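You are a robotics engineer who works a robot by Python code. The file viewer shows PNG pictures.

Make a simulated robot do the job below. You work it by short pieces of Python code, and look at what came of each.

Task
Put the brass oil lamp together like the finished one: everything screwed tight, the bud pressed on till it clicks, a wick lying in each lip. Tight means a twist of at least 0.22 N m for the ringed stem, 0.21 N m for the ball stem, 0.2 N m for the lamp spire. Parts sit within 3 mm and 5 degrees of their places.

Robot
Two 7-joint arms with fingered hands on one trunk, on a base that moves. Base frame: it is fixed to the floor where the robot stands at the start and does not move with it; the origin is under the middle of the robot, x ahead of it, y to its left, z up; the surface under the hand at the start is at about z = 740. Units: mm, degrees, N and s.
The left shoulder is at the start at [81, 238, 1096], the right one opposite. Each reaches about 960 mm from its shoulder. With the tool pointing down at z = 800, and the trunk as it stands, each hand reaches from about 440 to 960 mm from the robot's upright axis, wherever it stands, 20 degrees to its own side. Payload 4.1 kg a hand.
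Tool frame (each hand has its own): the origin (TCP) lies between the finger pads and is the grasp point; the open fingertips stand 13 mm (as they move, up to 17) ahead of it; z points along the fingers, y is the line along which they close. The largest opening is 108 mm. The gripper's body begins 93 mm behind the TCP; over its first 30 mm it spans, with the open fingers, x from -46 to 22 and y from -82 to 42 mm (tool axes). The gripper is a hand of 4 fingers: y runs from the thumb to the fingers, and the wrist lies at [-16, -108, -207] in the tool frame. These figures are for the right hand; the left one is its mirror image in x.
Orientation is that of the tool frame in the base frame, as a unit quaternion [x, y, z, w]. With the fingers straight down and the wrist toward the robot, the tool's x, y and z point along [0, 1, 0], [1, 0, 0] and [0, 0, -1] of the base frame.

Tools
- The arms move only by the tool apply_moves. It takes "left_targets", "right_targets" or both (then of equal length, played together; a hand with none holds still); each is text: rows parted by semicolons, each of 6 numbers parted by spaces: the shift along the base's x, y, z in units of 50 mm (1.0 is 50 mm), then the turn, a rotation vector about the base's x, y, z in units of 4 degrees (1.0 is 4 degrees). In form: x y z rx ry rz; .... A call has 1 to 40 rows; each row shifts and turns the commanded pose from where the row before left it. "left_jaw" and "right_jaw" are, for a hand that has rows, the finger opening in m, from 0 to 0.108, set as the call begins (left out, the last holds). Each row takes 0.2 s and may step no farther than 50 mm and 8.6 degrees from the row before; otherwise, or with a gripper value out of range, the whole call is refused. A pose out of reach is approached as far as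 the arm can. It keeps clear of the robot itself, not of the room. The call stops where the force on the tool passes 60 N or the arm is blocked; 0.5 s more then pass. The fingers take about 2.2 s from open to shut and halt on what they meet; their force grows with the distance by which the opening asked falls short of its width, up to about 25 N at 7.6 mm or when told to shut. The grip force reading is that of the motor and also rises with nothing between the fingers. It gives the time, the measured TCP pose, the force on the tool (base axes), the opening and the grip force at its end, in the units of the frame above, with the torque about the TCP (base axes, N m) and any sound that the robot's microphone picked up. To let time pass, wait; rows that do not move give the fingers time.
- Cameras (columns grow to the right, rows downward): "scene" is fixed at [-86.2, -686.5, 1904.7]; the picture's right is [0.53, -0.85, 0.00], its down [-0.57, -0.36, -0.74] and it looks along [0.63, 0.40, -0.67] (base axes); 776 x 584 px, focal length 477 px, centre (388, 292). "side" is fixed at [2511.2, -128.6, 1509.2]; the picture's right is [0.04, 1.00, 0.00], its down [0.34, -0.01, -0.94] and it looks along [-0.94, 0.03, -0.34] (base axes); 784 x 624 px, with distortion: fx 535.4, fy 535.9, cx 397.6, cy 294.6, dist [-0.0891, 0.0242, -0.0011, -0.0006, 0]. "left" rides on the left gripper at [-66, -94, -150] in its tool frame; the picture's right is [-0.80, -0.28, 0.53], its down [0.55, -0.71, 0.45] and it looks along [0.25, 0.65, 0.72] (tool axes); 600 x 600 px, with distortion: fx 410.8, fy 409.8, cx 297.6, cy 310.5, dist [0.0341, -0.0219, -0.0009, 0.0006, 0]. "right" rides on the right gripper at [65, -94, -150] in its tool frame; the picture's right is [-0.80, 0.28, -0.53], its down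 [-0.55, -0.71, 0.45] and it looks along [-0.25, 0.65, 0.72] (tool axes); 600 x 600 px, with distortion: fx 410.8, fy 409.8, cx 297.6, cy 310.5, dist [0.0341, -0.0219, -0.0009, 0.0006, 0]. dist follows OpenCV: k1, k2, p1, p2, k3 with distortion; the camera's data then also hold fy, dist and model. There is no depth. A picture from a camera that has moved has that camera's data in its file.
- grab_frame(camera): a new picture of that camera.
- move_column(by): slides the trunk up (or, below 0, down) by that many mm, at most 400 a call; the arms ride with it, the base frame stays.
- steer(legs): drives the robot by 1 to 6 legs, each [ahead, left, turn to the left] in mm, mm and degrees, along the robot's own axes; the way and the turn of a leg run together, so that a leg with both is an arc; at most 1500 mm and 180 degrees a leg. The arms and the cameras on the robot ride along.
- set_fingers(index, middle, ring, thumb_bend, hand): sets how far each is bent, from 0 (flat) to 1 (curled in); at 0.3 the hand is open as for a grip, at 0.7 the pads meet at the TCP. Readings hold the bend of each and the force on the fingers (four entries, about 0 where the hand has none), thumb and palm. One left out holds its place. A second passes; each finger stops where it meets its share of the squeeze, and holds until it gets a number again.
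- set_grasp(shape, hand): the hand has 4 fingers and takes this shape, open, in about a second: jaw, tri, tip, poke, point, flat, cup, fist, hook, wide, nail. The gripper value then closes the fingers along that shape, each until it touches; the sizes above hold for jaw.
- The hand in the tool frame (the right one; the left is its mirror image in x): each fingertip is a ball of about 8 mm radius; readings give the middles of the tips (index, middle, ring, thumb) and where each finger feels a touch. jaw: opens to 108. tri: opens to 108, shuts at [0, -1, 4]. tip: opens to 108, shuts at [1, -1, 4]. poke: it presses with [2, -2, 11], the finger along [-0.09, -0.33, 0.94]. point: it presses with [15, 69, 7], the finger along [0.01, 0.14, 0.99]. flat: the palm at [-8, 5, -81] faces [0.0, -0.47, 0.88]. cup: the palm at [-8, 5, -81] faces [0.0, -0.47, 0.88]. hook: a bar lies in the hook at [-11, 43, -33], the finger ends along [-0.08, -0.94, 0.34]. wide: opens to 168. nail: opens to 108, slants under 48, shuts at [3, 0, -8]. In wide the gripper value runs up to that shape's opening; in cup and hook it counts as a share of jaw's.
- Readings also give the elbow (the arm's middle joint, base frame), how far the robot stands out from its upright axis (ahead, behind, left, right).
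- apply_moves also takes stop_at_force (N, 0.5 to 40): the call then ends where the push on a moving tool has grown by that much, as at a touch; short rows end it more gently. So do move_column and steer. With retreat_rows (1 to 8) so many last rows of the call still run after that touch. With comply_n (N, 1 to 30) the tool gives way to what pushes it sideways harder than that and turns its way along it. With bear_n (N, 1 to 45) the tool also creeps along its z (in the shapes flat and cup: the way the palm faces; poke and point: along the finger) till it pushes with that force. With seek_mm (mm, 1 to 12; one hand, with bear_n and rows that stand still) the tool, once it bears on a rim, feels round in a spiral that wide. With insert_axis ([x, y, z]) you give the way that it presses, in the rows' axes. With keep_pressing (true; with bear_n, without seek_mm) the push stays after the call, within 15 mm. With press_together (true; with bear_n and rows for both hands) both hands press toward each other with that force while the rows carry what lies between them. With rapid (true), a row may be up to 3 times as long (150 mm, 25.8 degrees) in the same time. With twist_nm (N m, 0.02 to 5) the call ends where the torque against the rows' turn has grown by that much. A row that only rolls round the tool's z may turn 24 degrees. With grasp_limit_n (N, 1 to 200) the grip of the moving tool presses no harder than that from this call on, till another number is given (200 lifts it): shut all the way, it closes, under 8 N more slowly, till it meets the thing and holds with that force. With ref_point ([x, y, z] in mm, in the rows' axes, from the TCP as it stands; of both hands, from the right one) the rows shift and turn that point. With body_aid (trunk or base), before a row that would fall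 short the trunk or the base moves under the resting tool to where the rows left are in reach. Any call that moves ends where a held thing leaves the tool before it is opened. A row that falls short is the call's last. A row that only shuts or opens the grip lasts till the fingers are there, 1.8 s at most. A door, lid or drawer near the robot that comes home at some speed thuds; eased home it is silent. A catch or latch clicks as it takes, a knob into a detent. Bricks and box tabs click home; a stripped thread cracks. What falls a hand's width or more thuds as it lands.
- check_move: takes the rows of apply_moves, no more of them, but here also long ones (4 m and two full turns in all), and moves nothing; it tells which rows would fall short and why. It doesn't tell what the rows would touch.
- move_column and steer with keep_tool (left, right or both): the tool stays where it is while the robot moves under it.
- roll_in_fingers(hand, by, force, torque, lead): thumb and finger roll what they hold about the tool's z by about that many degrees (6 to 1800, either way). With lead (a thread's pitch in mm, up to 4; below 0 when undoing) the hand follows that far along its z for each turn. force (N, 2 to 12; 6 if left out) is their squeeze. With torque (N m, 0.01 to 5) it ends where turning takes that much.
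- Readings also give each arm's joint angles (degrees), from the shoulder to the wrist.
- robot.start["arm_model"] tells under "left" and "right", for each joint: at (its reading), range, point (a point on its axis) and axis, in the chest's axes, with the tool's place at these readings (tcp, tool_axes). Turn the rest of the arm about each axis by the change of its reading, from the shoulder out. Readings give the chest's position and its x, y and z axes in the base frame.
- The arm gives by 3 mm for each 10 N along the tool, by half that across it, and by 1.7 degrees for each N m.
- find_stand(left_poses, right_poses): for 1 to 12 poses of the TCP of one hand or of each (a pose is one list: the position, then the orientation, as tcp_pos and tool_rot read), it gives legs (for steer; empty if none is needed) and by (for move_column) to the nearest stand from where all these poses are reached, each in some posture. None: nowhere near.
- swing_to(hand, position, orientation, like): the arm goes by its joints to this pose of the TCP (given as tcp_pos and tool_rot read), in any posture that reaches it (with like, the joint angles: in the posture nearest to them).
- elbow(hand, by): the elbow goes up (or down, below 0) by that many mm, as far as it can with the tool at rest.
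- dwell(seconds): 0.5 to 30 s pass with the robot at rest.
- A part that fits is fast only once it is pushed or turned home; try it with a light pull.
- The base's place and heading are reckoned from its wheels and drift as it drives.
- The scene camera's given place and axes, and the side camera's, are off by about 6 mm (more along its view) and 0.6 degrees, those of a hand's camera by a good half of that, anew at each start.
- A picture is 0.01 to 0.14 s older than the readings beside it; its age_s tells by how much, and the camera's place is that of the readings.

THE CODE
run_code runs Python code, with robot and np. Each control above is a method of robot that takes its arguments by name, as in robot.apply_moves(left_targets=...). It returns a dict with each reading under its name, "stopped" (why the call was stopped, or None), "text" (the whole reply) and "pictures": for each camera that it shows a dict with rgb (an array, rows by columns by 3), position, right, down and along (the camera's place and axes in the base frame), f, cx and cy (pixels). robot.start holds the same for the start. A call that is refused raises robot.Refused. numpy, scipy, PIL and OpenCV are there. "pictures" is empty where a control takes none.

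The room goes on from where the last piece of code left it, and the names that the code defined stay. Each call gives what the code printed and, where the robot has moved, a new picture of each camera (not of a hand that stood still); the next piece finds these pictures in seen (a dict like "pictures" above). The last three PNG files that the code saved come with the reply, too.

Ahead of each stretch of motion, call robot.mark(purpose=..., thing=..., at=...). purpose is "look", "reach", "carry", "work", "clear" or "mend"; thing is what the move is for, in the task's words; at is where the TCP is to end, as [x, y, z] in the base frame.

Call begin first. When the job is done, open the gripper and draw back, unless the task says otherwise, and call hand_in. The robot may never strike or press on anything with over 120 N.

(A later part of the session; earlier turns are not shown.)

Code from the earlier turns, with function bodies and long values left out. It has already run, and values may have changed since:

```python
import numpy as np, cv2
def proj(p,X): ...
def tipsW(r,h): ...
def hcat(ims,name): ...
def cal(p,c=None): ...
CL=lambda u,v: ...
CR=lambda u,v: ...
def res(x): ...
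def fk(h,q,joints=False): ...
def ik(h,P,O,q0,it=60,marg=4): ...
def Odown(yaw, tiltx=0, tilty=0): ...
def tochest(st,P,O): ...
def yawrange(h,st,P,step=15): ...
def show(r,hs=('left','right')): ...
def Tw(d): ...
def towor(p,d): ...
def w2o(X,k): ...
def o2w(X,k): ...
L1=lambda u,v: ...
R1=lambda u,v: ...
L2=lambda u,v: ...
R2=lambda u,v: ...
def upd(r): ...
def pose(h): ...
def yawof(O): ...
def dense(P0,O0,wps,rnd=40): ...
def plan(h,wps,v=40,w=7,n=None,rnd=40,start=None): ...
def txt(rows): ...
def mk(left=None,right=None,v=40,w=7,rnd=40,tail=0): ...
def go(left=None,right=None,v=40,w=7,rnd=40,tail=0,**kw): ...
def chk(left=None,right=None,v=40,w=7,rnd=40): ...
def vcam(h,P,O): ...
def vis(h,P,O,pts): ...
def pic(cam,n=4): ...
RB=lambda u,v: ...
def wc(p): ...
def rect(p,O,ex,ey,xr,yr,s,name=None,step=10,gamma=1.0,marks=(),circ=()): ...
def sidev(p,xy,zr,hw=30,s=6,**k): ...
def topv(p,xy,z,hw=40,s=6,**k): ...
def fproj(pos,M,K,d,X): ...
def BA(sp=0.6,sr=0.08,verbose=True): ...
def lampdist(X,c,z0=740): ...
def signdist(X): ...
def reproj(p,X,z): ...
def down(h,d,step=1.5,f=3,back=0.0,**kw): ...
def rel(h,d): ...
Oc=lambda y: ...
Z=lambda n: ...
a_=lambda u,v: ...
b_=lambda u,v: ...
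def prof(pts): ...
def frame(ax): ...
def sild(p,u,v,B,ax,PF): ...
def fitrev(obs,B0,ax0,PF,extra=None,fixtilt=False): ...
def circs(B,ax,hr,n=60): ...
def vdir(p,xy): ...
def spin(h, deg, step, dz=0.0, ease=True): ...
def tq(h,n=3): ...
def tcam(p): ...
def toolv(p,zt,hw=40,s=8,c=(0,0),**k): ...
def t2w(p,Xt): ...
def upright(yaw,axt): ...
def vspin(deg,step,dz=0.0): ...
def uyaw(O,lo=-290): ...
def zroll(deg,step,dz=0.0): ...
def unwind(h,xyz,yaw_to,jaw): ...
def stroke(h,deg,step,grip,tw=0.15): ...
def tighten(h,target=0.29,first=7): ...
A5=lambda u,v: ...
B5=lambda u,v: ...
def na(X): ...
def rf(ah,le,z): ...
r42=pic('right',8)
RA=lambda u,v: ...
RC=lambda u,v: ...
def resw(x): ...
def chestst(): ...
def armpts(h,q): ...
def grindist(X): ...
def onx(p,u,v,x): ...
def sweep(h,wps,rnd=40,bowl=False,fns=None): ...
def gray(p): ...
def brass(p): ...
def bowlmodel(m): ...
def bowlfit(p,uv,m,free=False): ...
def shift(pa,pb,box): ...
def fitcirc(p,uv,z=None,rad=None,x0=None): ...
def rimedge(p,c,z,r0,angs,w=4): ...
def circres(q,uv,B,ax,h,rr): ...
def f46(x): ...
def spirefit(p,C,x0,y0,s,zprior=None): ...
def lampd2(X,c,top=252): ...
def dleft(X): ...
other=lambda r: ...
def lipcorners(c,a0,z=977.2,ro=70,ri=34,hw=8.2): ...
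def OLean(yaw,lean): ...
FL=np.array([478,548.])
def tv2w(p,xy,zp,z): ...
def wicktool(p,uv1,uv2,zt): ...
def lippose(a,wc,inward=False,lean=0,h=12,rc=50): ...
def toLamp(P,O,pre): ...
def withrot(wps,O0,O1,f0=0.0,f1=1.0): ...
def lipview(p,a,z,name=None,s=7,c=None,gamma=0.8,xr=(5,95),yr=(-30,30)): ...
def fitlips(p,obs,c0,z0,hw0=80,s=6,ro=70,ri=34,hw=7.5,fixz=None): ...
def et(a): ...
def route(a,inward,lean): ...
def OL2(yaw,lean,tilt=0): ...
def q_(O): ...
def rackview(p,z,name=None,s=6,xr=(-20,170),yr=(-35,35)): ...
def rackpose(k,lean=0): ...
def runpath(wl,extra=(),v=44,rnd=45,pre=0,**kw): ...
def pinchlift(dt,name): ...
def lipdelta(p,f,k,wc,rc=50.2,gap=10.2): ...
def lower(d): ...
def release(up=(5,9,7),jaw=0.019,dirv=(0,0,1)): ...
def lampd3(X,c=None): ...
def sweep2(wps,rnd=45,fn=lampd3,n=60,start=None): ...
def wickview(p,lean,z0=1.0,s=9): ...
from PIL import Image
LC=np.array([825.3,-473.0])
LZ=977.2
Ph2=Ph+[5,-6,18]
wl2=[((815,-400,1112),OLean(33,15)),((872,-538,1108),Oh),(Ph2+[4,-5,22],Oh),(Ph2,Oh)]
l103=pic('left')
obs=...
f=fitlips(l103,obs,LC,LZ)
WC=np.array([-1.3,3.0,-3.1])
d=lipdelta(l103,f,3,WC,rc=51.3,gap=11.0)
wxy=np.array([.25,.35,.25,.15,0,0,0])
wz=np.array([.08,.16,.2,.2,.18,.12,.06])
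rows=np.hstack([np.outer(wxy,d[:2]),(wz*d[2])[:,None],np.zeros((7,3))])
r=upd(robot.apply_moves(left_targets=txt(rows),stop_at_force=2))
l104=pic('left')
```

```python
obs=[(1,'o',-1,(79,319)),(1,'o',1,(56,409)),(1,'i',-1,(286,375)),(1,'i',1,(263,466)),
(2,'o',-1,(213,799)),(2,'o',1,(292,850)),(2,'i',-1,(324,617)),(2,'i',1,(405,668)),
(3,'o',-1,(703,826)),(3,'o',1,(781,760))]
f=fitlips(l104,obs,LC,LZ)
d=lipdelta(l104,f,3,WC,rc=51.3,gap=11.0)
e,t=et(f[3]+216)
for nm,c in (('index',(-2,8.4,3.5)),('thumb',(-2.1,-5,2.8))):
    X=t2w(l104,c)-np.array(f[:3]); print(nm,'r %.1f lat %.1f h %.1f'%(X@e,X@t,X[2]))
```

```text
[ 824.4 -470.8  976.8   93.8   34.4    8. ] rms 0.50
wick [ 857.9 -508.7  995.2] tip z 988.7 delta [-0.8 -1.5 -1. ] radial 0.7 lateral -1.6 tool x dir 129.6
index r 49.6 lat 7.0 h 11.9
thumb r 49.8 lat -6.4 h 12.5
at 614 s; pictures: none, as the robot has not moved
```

```python
dd=0.7*e-1.1*t+np.array([0,0,0.6])
robot.mark(purpose='carry',thing='wick',at=[float(x) for x in pose('left')[0]+dd])
r=upd(robot.apply_moves(left_targets=txt([[*(dd/50),0,0,0]]))); show(r,['left'])
l105=pic('left')
r=release(dirv=(0.16,-0.2,1))
l106=pic('left')
topv(cal(l105),LC,LZ,hw=80,s=6).save('a.png')
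topv(cal(l106),LC,LZ,hw=80,s=6).save('b.png')
```

```text
t 615.1 stopped: None | base [318.1, -517.6, 20.2] chest [323.6, -525.6, 1093.6]
left tcp [854.0, -510.5, 991.3] yaw 39.6 z [-0.166, 0.205, -0.964] F [-0.1, 0.5, 0.7] T [0.01, -0.01, -0.04] gap 3.4 grip 6.5 tip
   ff [3.7, 0.1, 0.0, 0.1, 3.6, 0.1] tips [[-2.0, 8.2, 3.0], [9.2, -2.0, -63.5], [27.4, -3.8, -70.5], [-2.6, -4.8, 1.8]] q [125.3, 9.0, -91.8, 96.3, 96.5, -95.5, 121.0] elb [659.6, -308.7, 1306.4]
   extra {'left_touch': [[-1.4, 6.5, -0.8], None, None, [-1.7, 0.1, -3.1]], "left joints allow a turn about the tool's z of": [190.0, -10.0]}
t 619.1 stopped: None | base [318.1, -517.6, 20.2] chest [323.6, -525.6, 1093.6]
left tcp [858.8, -515.1, 1013.9] yaw 39.6 z [-0.164, 0.204, -0.965] F [1.3, -0.1, -0.3] T [0.01, 0.01, 0.02] gap 18.8 grip 0.0 tip
   ff [0.0, 0.0, 0.0, 0.0, 0.0, 0.0] tips [[-0.5, 17.1, 5.3], [8.2, -4.0, -50.5], [26.6, -7.0, -59.9], [1.6, -17.8, 3.2]] q [126.5, 9.1, -90.3, 93.9, 97.6, -96.9, 118.7] elb [656.7, -312.8, 1316.2]
   extra {"left joints allow a turn about the tool's z of": [180.0, -10.0]}
[]
at 619 s; pictures: scene, left, side, a.png, b.png
```

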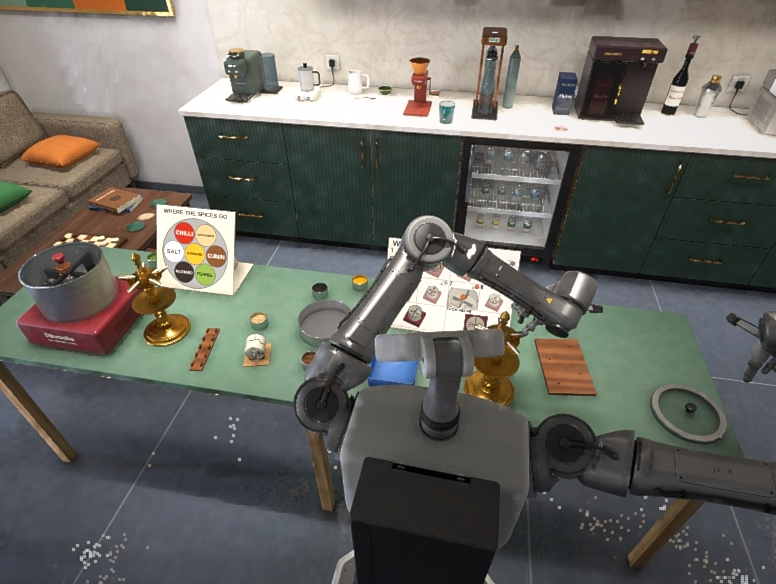

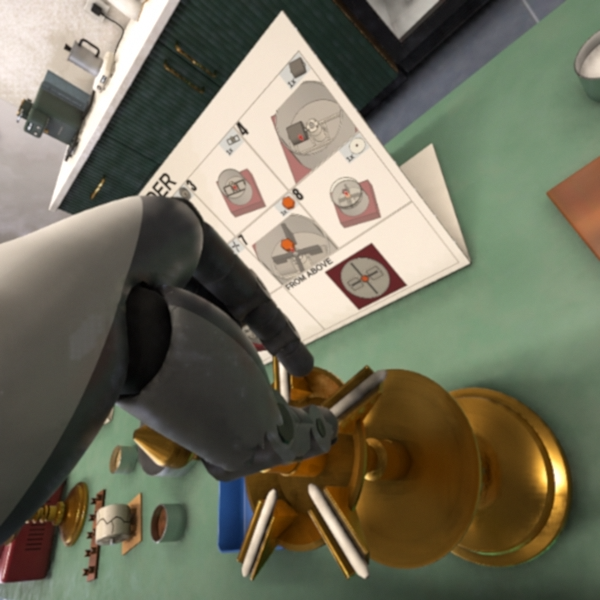

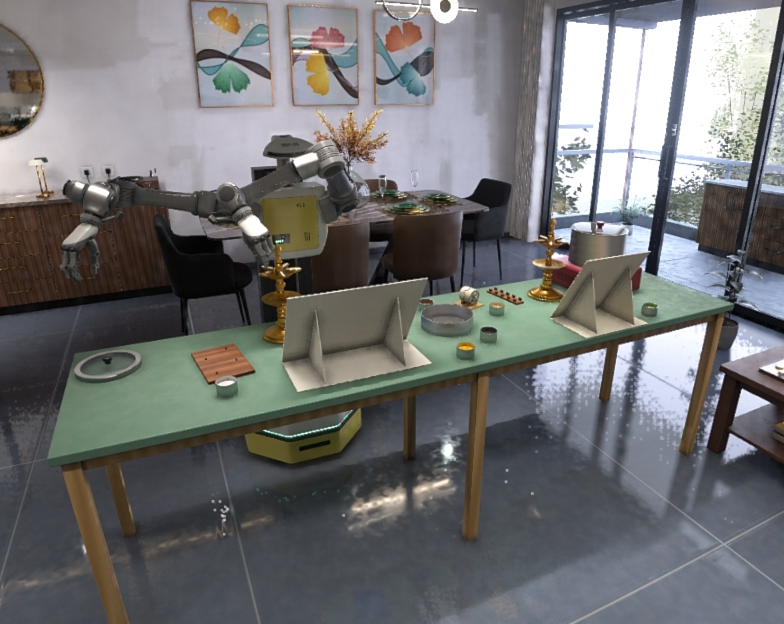

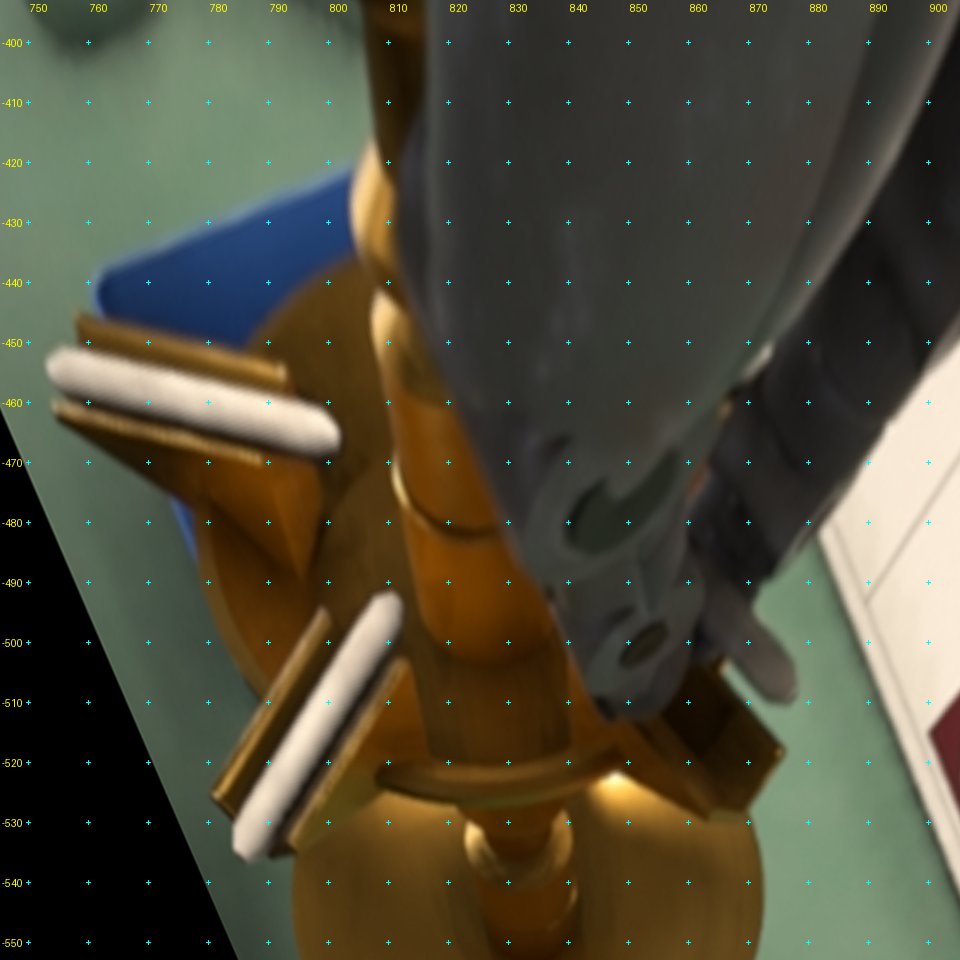

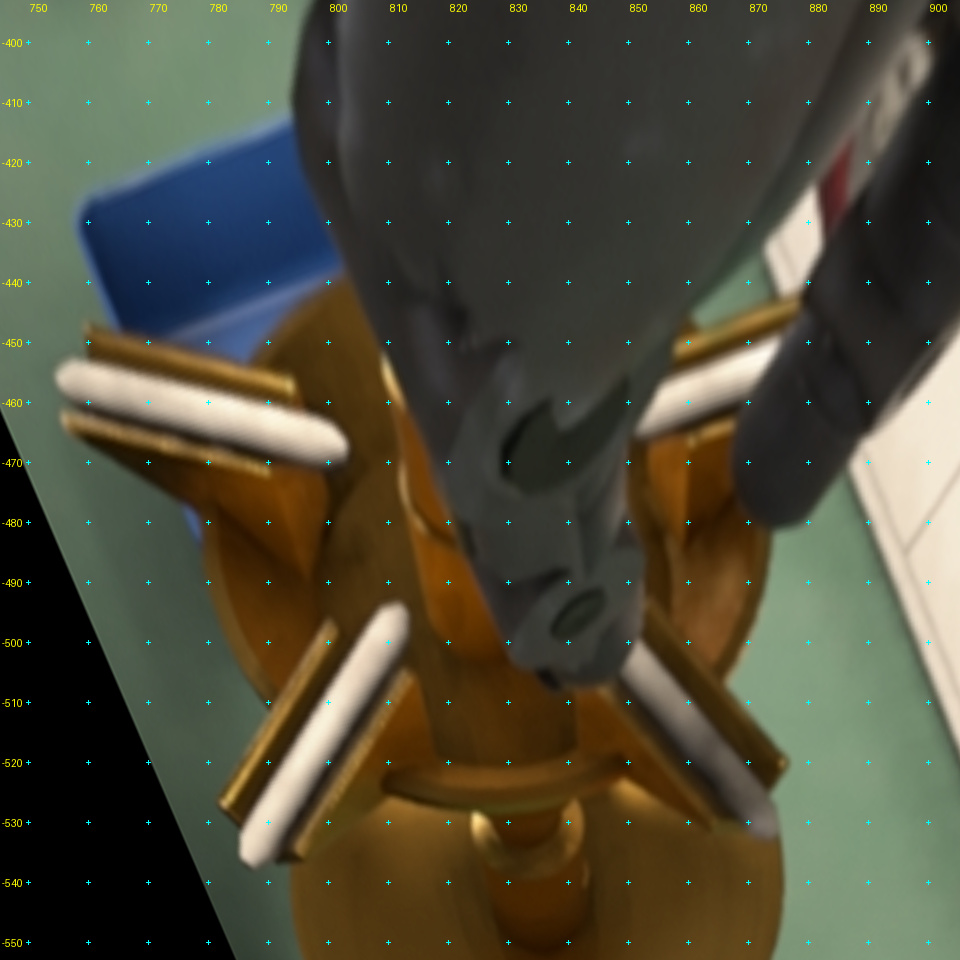

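```python
obs=[(1,'o',-1,(88,327)),(1,'o',1,(64,417)),(1,'i',-1,(293,382)),(1,'i',1,(270,473)),
(2,'o',-1,(221,804)),(2,'o',1,(300,856)),(2,'i',-1,(331,622)),(2,'i',1,(412,674)),
(3,'o',-1,(710,829)),(3,'o',1,(787,763))]
f=fitlips(l106,obs,LC,LZ)
lipview(cal(l106),f[3]+216,f[2]-0.9,c=f[:2],s=14,xr=(15,85),yr=(-18,18)).save('a.png')
print(f)
```

```text
[ 825.3 -471.   976.    93.9   34.5    8.1] rms 0.43
[ 825.3 -471.   976.1   93.9   34.5    8. ]
at 619 s; pictures: a.png
```

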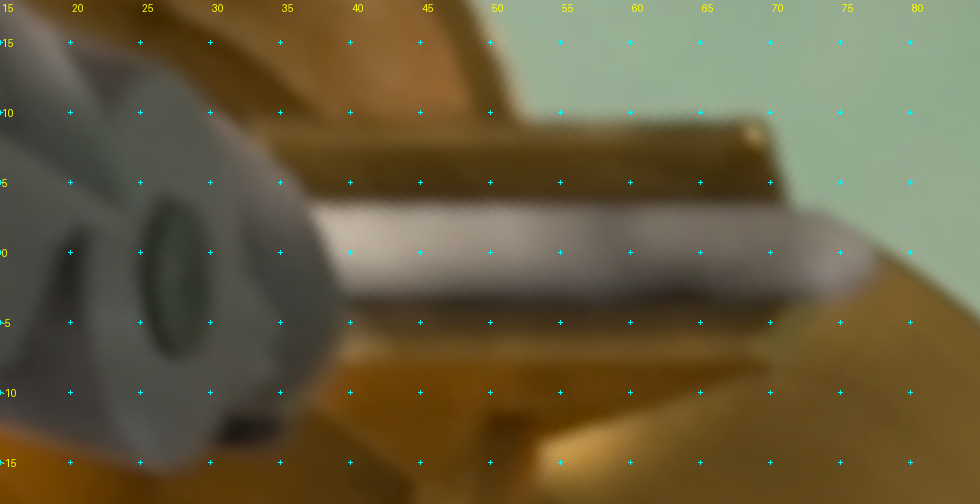

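```python
out=[]
for k,v in list(globals().items()):
    if isinstance(v,dict) and 'rgb' in v and 'position' in v and v['rgb'].shape[0]==600:
        try:
            X=np.array([FL[0],FL[1],976.]); dist=np.linalg.norm(X-np.array(v['position']))
            if (X-np.array(v['position']))@np.array(v['along'])>0:
                uv=proj(v,X)[0]
                if -60<uv[0]<660 and -60<uv[1]<660: out.append((round(dist),k,np.round(uv).tolist(),np.round(v['position']).tolist()))
        except Exception as ex: pass
print(sorted(out)[:12])
```

```text
[(221, 'l4', [188.0, 327.0], [692.0, 538.0, 922.0]), (224, 'l7', [325.0, 304.0], [693.0, 534.0, 916.0]), (308, 'pr', [75.0, 439.0], [408.0, 571.0, 1275.0]), (308, 'r42', [75.0, 439.0], [408.0, 572.0, 1275.0]), (371, 'l2', [69.0, 227.0], [672.0, 251.0, 1083.0]), (1260, 'l105', [-53.0, 519.0], [847.0, -648.0, 1120.0]), (1261, 'l104', [-52.0, 520.0], [848.0, -648.0, 1120.0]), (1269, 'l106', [-43.0, 522.0], [852.0, -654.0, 1140.0]), (1279, 'l103', [-38.0, 521.0], [853.0, -662.0, 1150.0])]
at 619 s; pictures: none, as the robot has not moved
```

```python
Image.fromarray(r42['rgb']).crop((0,300,260,560)).resize((1040,1040),Image.LANCZOS).save('a.png')
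topv(cal(r42),FL[:2],976,hw=85,s=6).save('b.png')
```

```text
at 619 s; pictures: a.png, b.png
```

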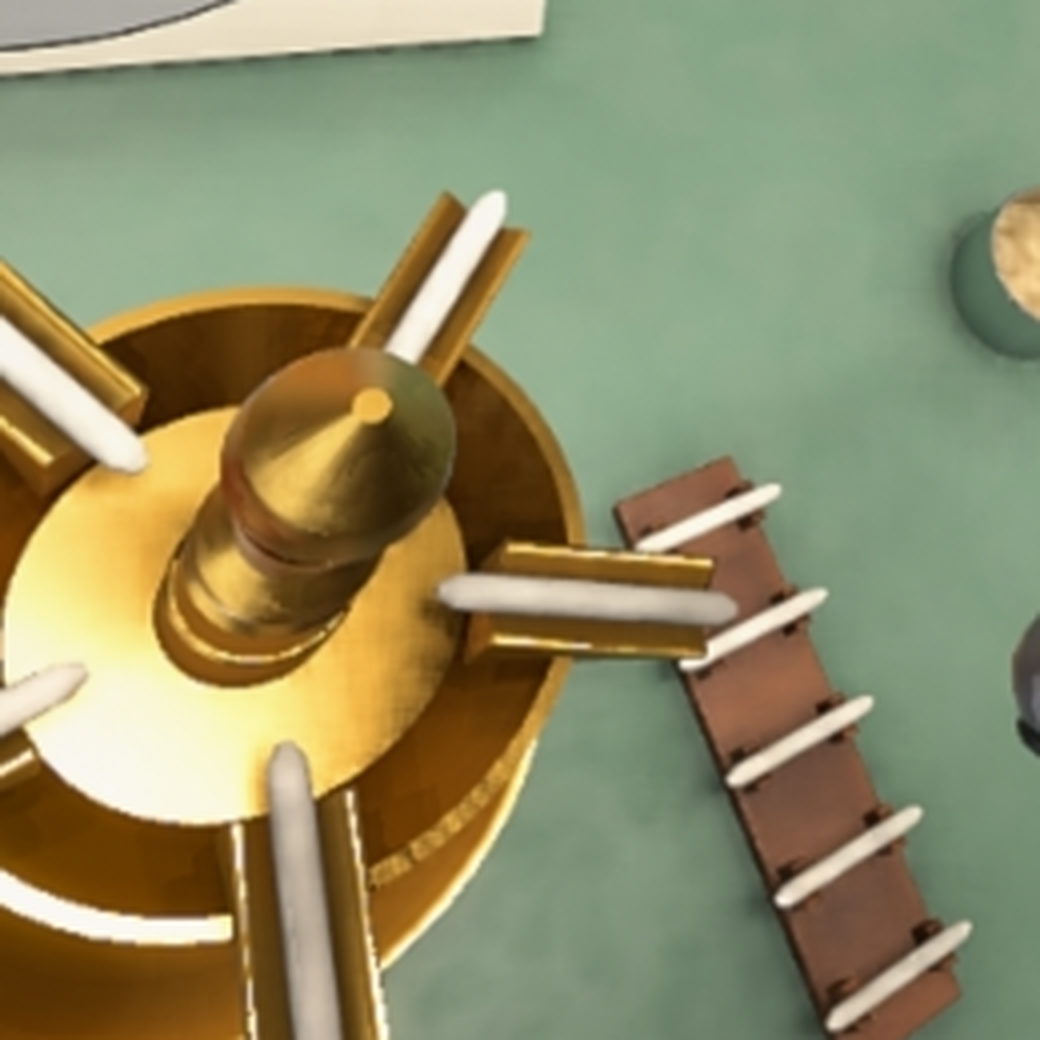

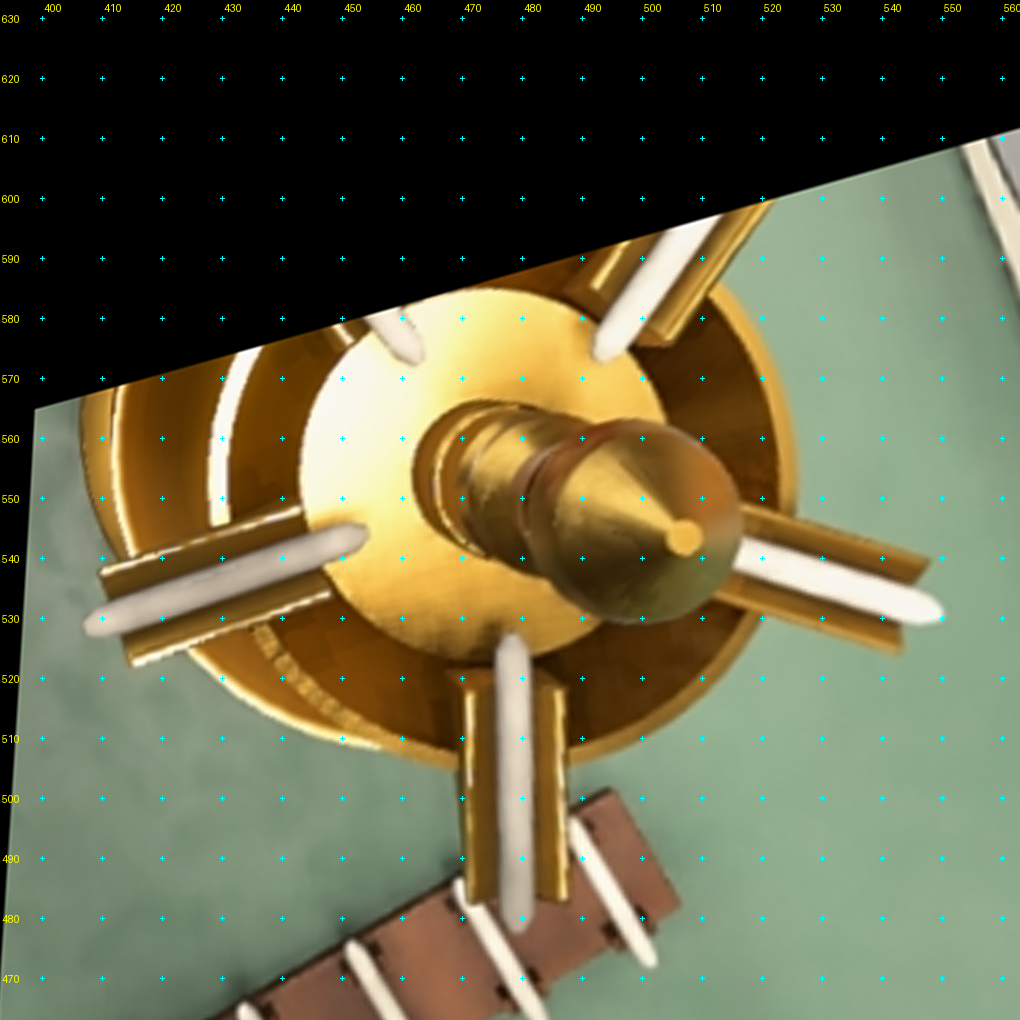

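```python
LC=np.array([825.2,-471.2]); LZ=976.2
wl=[((872,-535,1060),OLean(39.6,15)),((868,-530,1118),OLean(36,15))]
sweep2(wl)
robot.mark(purpose='clear',thing='brass oil lamp',at=[868,-530,1118])
r=runpath(wl)
l107=pic('left')
topv(cal(l107),LC,LZ,hw=80,s=6).save('a.png')
Image.fromarray(l107['rgb']).crop((200,330,600,600)).resize((1200,810),Image.LANCZOS).save('b.png')
```

```text
[859, -515, 1014] tips 21 hand 21 (29, 22, -44)
[859, -516, 1015] tips 22 hand 22 (29, 22, -44)
[860, -516, 1017] tips 24 hand 24 (29, 22, -44)
[860, -517, 1019] tips 26 hand 25 (29, 22, -44)
[861, -518, 1020] tips 27 hand 27 (29, 22, -44)
[861, -519, 1022] tips 29 hand 28 (29, 22, -44)
[862, -519, 1024] tips 31 hand 30 (29, 22, -44)
[862, -520, 1025] tips 32 hand 31 (29, 22, -44)
[863, -521, 1027] tips 34 hand 32 (29, 22, -44)
[863, -521, 1029] tips 36 hand 34 (29, 22, -44)
[864, -522, 1030] tips 37 hand 36 (29, 22, -44)
[864, -523, 1032] tips 39 hand 37 (29, 22, -44)
[864, -524, 1034] tips 40 hand 39 (29, 22, -44)
[865, -524, 1035] tips 42 hand 40 (29, 22, -44)
[865, -525, 1037] tips 44 hand 42 (29, 22, -44)
[866, -526, 1039] tips 45 hand 43 (29, 22, -44)
[866, -526, 1040] tips 47 hand 45 (29, 22, -44)
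t 620.8 stopped: None | base [318.1, -517.6, 20.2] chest [323.4, -525.7, 1093.4]
left tcp [867.3, -529.7, 1118.3] yaw 36.4 z [-0.158, 0.211, -0.965] F [0.3, 0.0, -0.7] T [0.01, 0.02, 0.02] gap 18.8 grip 0.1 tip
   ff [0.1, 0.0, 0.0, 0.0, 0.0, 0.0] tips [[-0.5, 17.1, 5.3], [8.2, -4.0, -50.5], [26.6, -7.0, -59.9], [1.6, -17.8, 3.2]] q [135.2, 10.5, -87.8, 84.1, 103.5, -98.8, 105.3] elb [619.8, -330.6, 1364.6]
   extra {"left joints allow a turn about the tool's z of": [160.0, 0.0]}
at 621 s; pictures: scene, left, side, a.png, b.png
```

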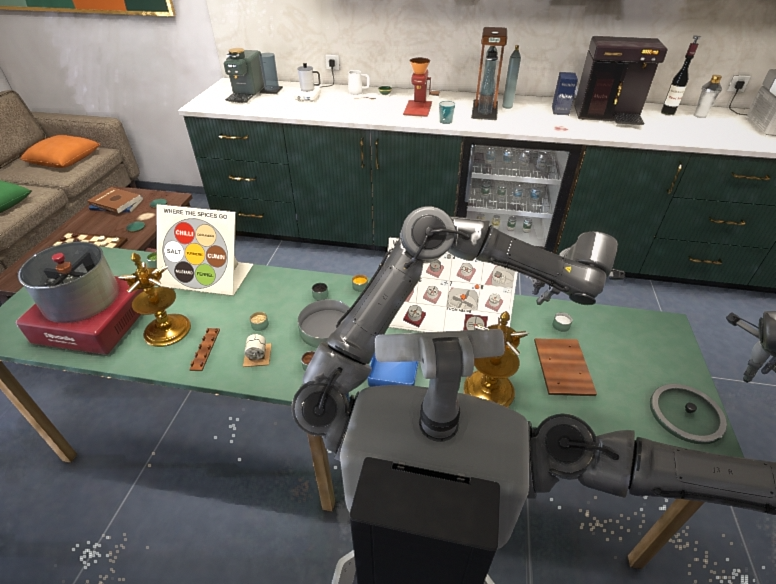

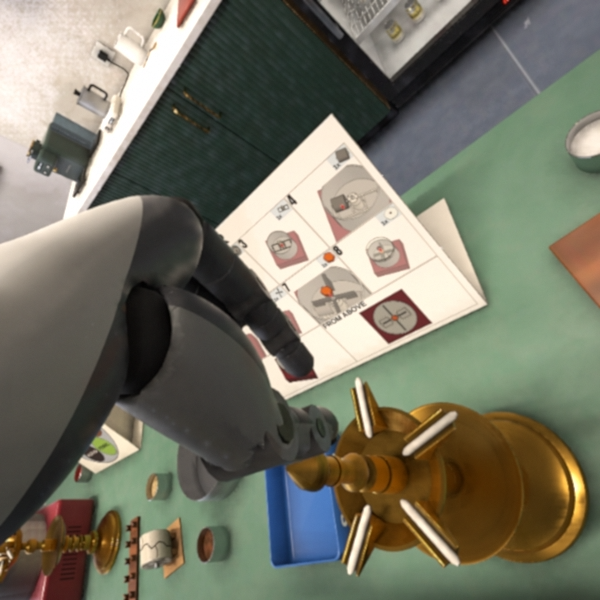

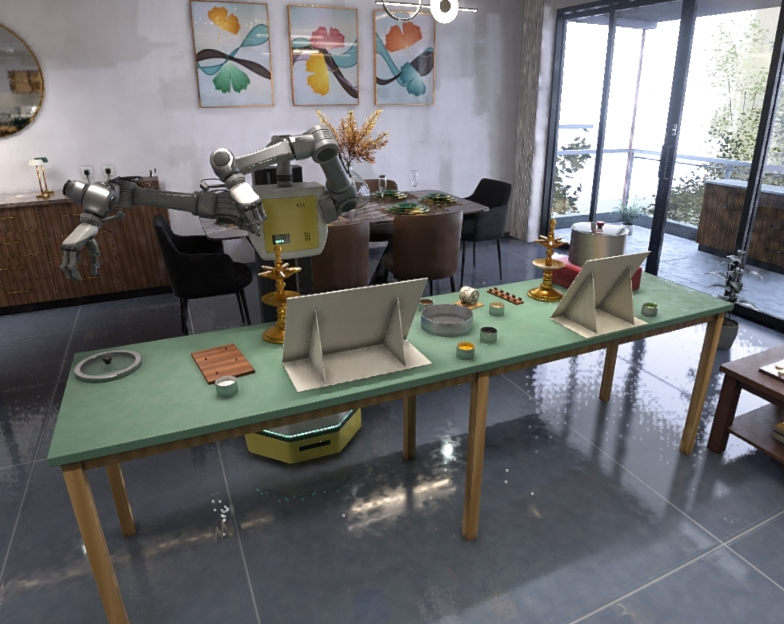

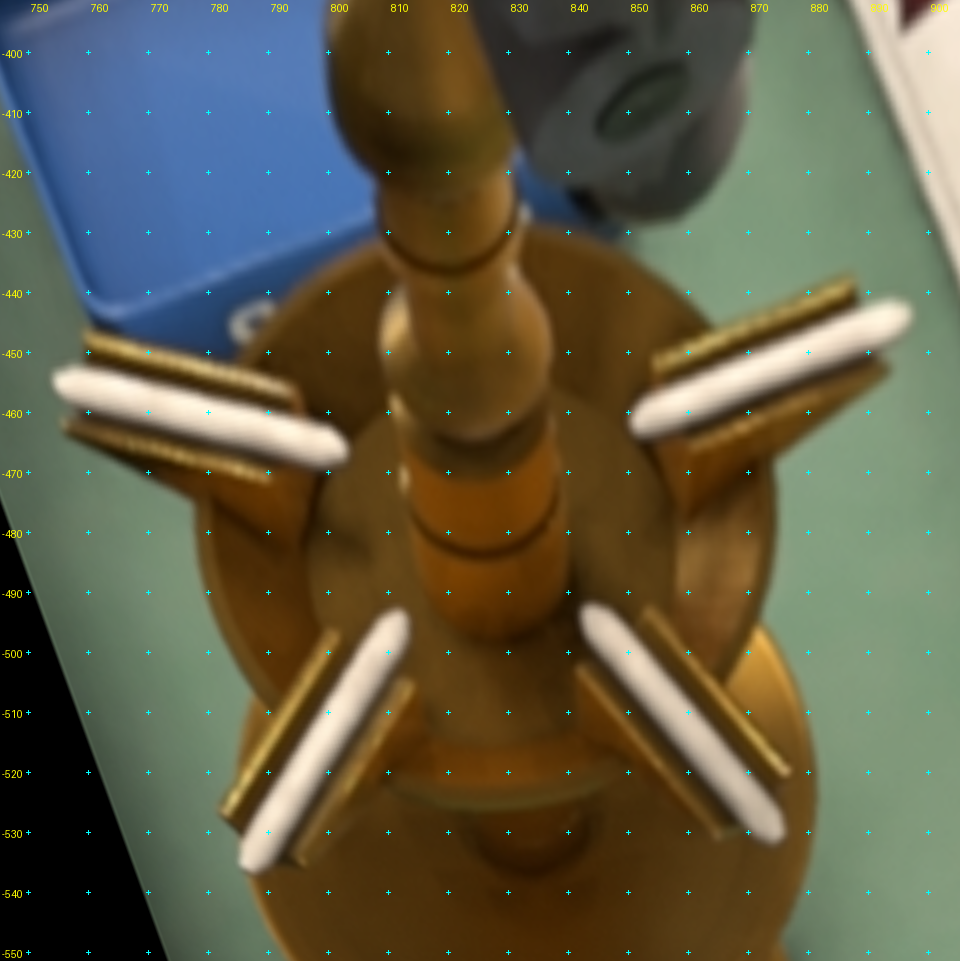

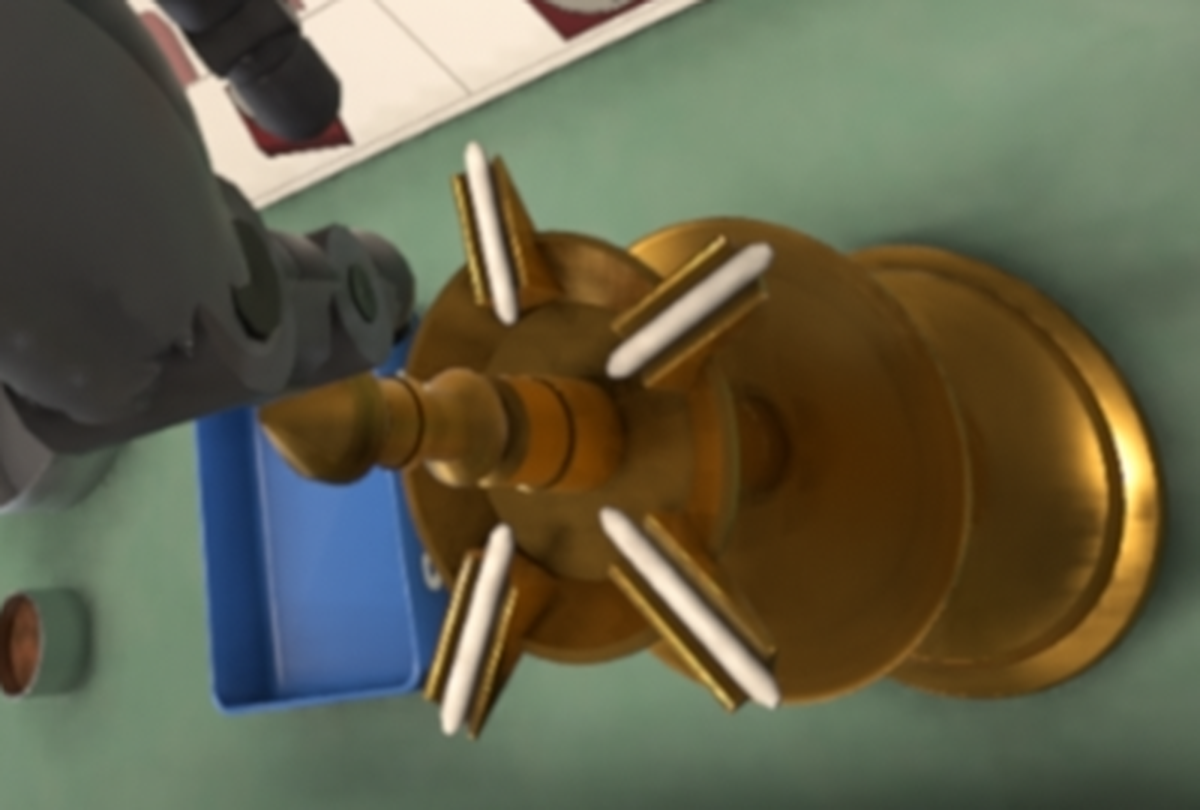

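```python
L={'W':((86,335),(63,427),(294,389),(270,481),(53,379),(348,453)),
'SW':((222,812),(302,863),(333,630),(413,682),(246,870),(402,610)),
'SE':((718,836),(792,772),(578,668),(651,607),(780,839),(585,606)),
'E':((890,371),(853,279),(690,450),(654,358),(912,310),(630,425))}
for k,v in L.items():
    v=np.array(v,float)/6; o=v[:2].mean(0); i=v[2:4].mean(0); e=(o-i)/np.linalg.norm(o-i)
    print(k,'lip %.1f wick %.1f  offset from finished lamp %.1f'%(np.linalg.norm(o-i),(v[4]-v[5])@e,((v[4]+v[5])/2-(o+i)/2)@e+1.95))
wl=[((815,-400,1122),OLean(28,12)),((735,-150,1085),OLean(18,5))]
sweep2(wl)
rows=plan('left',wl,v=40,rnd=60); print(len(rows)); print(robot.check_move(left_targets=txt(rows))['text'][:100])
```

```text
W lip 35.7 wick 50.7  offset from finished lamp -2.0
SW lip 35.5 wick 50.5  offset from finished lamp 0.4
SE lip 36.3 wick 50.6  offset from finished lamp 1.9
E lip 35.8 wick 50.8  offset from finished lamp 1.6
[849, -486, 1120] tips 44 hand 61 (0, -25, -16)
[847, -479, 1120] tips 42 hand 59 (0, -25, -16)
[844, -473, 1120] tips 41 hand 57 (0, -25, -16)
[842, -466, 1120] tips 40 hand 56 (0, -25, -16)
[839, -460, 1120] tips 40 hand 56 (0, -25, -16)
[837, -453, 1120] tips 41 hand 56 (0, -25, -16)
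[834, -447, 1121] tips 43 hand 57 (0, -25, -16)
12
every row is in reach
left fingertips at the last pose, as now bent (base frame): [[751.0, -144.0, 1
at 621 s; pictures: scene, side
```

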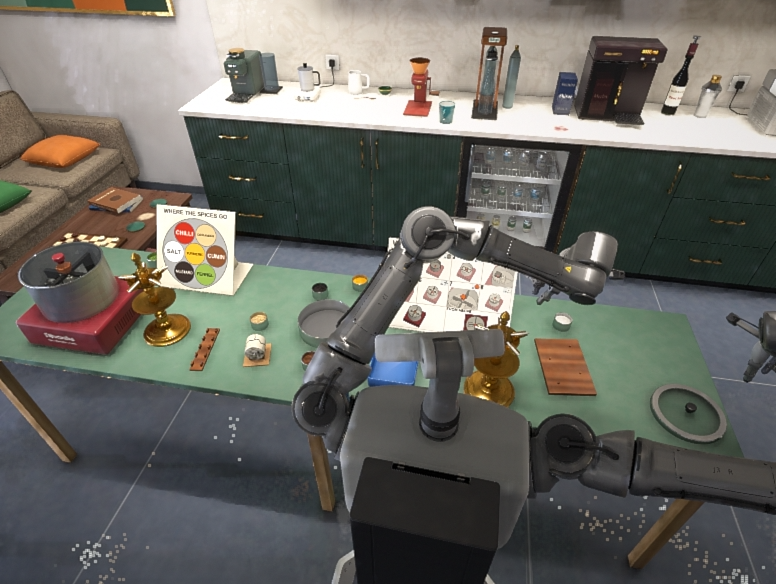

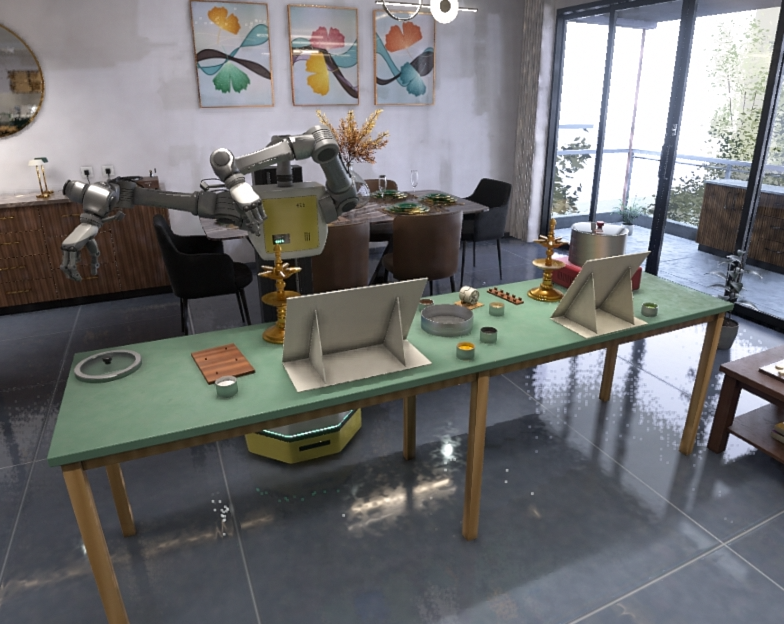

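```python
tc=tcam(l107)
for P_,yaw in (((745,-250,1100),0),((745,-250,1100),-20),((745,-250,1100),-35),((730,-200,1090),-35),((750,-290,1110),-20)):
    O_=OLean(yaw,5); Xs=[np.array([*LC,LZ]),np.array([LC[0]-5,LC[1]+75,LZ]),np.array([LC[0]-40,LC[1]-63,LZ])]
    print(P_,yaw,[np.round(proj(tc,O_.T@(X-np.array(P_)))[0]).tolist() for X in Xs])
```

```text
(745, -250, 1100) 0 [[658.0, 144.0], [547.0, 228.0], [835.0, 98.0]]
(745, -250, 1100) -20 [[523.0, 140.0], [464.0, 223.0], [638.0, 73.0]]
(745, -250, 1100) -35 [[443.0, 157.0], [410.0, 234.0], [521.0, 89.0]]
(730, -200, 1090) -35 [[447.0, 102.0], [415.0, 175.0], [524.0, 32.0]]
(750, -290, 1110) -20 [[497.0, 194.0], [440.0, 274.0], [608.0, 134.0]]
at 621 s; pictures: none, as the robot has not moved
```

```python
wl=[((812,-400,1128),OLean(12,12)),((735,-240,1110),OLean(-25,5))]
sweep2(wl)
robot.mark(purpose='clear',thing='brass oil lamp',at=[735,-240,1110])
r=runpath(wl,v=36,rnd=60,left_jaw=0.06)
l108=pic('left')
topv(cal(l108),LC,LZ,hw=80,s=6).save('a.png')
sd=pic('side'); sc=pic('scene')
a=Image.fromarray(sd['rgb']).crop((240,225,320,355)).resize((480,780),Image.LANCZOS)
b=Image.fromarray(sd['rgb']).crop((510,195,590,325)).resize((480,780),Image.LANCZOS)
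im=Image.new('RGB',(960,780)); im.paste(a,(0,0)); im.paste(b,(480,0)); im.save('b.png')
```

```text
[847, -481, 1122] tips 44 hand 61 (0, -25, -16)
[844, -476, 1122] tips 43 hand 60 (0, -25, -16)
[842, -470, 1123] tips 43 hand 59 (0, -25, -16)
[840, -465, 1123] tips 43 hand 59 (0, -25, -16)
[837, -459, 1124] tips 44 hand 60 (0, -25, -16)
[835, -454, 1124] tips 45 hand 60 (0, -25, -16)
t 623.8 stopped: None | base [318.1, -517.6, 20.2] chest [322.4, -523.4, 1094.0]
left tcp [736.1, -238.6, 1111.1] yaw -25.5 z [0.034, 0.073, -0.997] F [-0.8, -0.1, 0.0] T [0.02, 0.0, -0.02] gap 58.9 grip 0.0 tip
   ff [0.0, 0.0, 0.0, 0.0, 0.0, 0.1] tips [[0.0, 38.3, 5.6], [8.2, -4.0, -50.5], [26.6, -7.0, -59.9], [4.2, -38.0, 2.7]] q [111.8, 79.8, -77.3, 139.3, 95.8, -59.0, 43.2] elb [397.7, 57.6, 1296.2]
   extra {"left joints allow a turn about the tool's z of": [210.0, -170.0]}
at 624 s; pictures: scene, left, side, a.png, b.png
```

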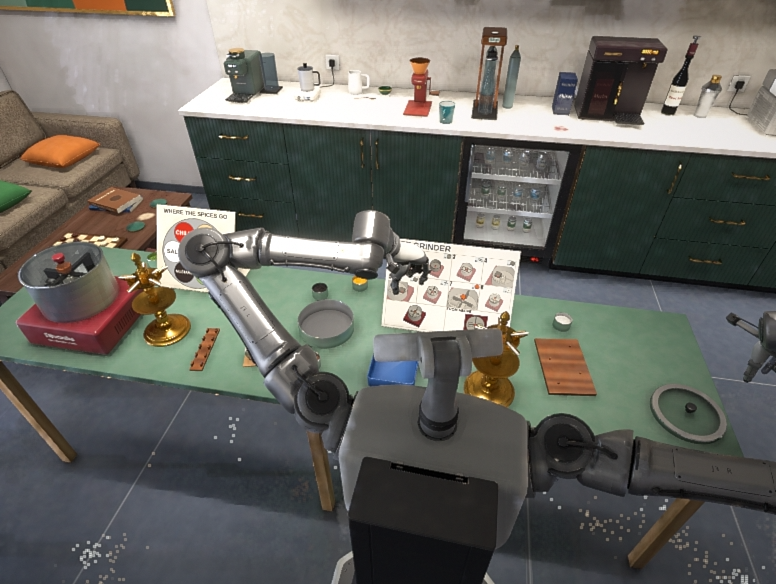

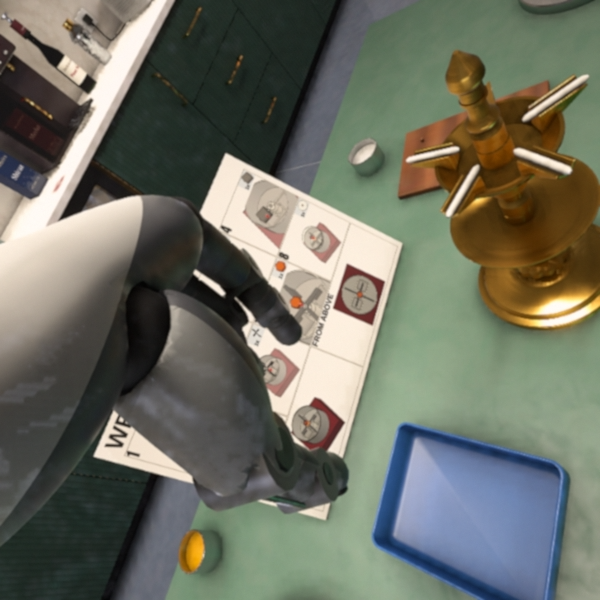

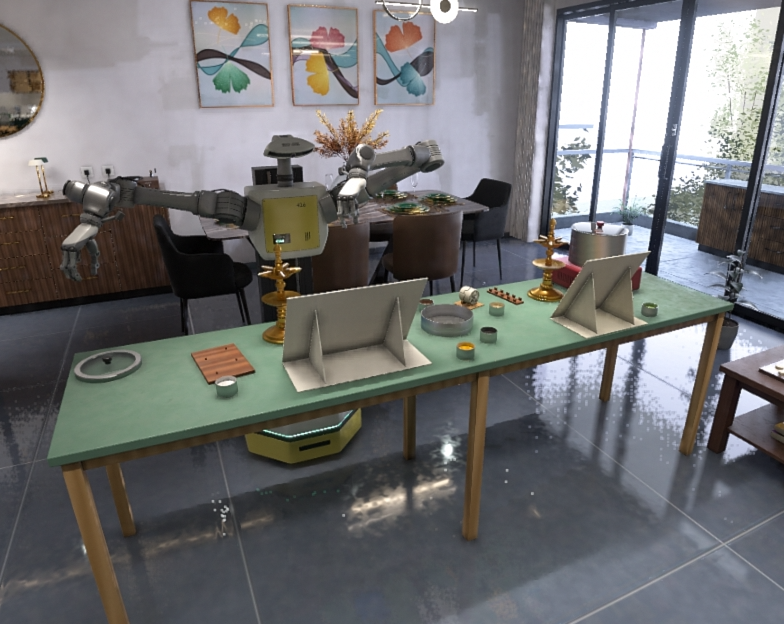

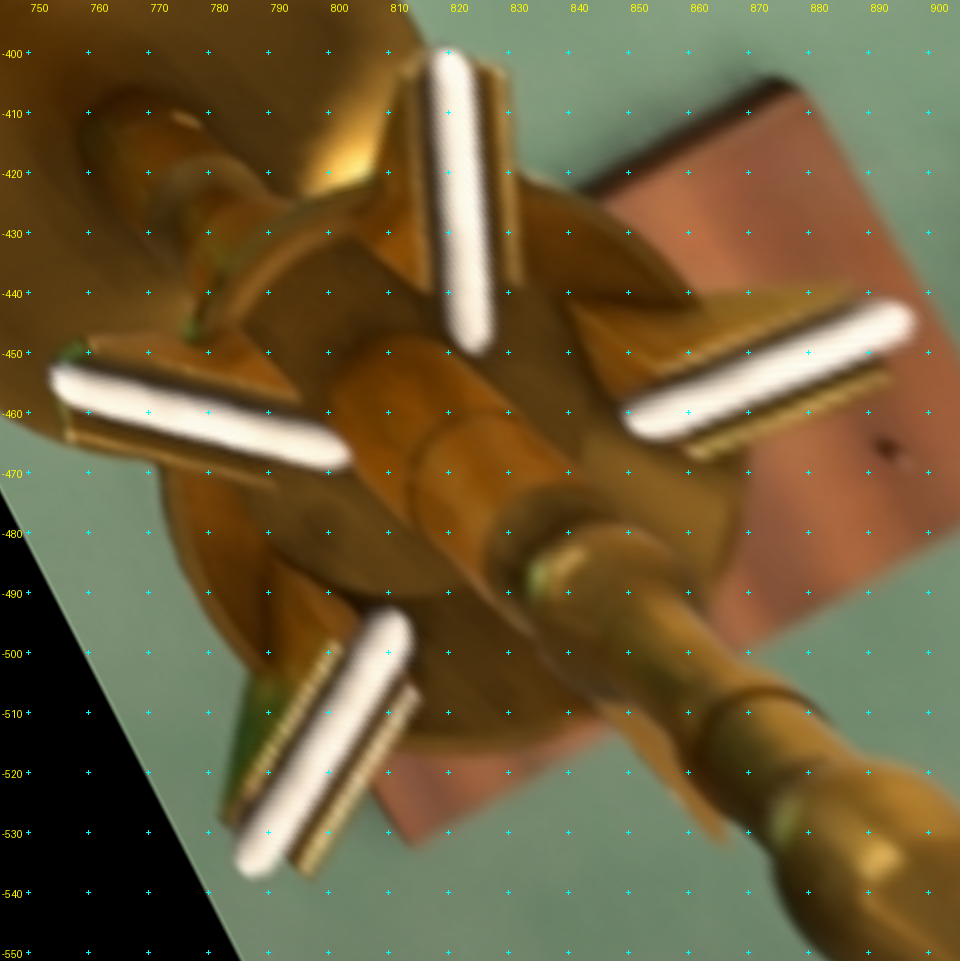

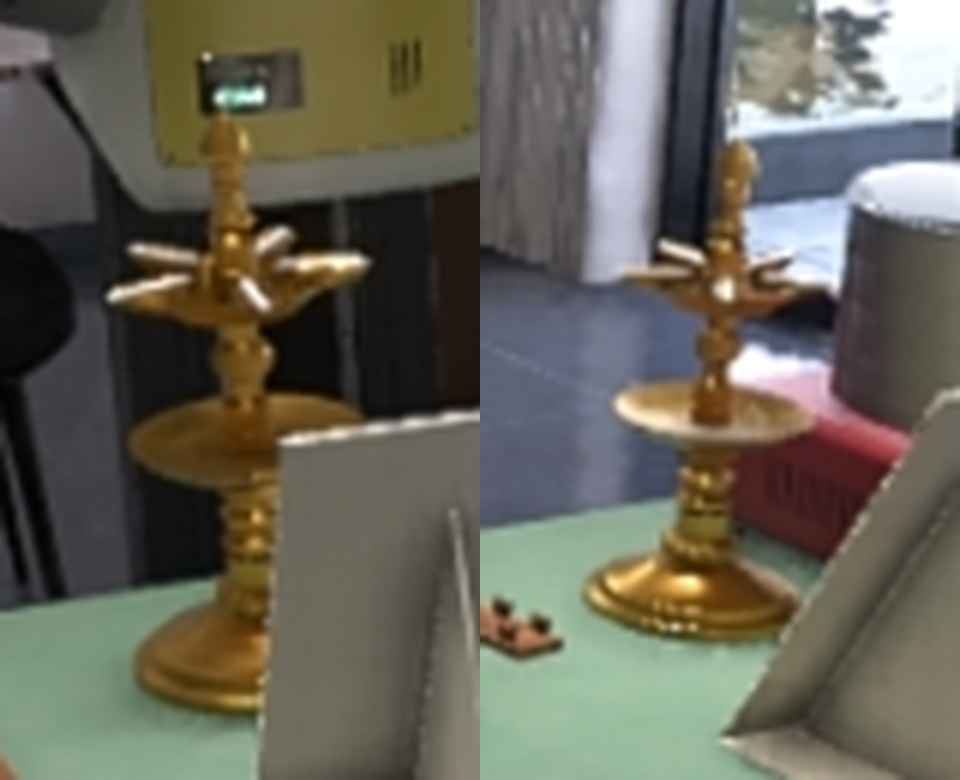

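```python
s0=robot.start['pictures']
a=Image.fromarray(s0['side']['rgb']).crop((40,200,740,440)).resize((1400,480),Image.LANCZOS)
b=Image.fromarray(sd['rgb']).crop((40,200,740,440)).resize((1400,480),Image.LANCZOS)
im=Image.new('RGB',(1400,960)); im.paste(a,(0,0)); im.paste(b,(0,480)); im.save('a.png')
a=Image.fromarray(s0['scene']['rgb']).crop((0,190,740,460)).resize((1480,540),Image.LANCZOS)
b=Image.fromarray(sc['rgb']).crop((0,190,740,460)).resize((1480,540),Image.LANCZOS)
im=Image.new('RGB',(1480,1080)); im.paste(a,(0,0)); im.paste(b,(0,540)); im.save('b.png')
```

```text
at 624 s; pictures: a.png, b.png
```

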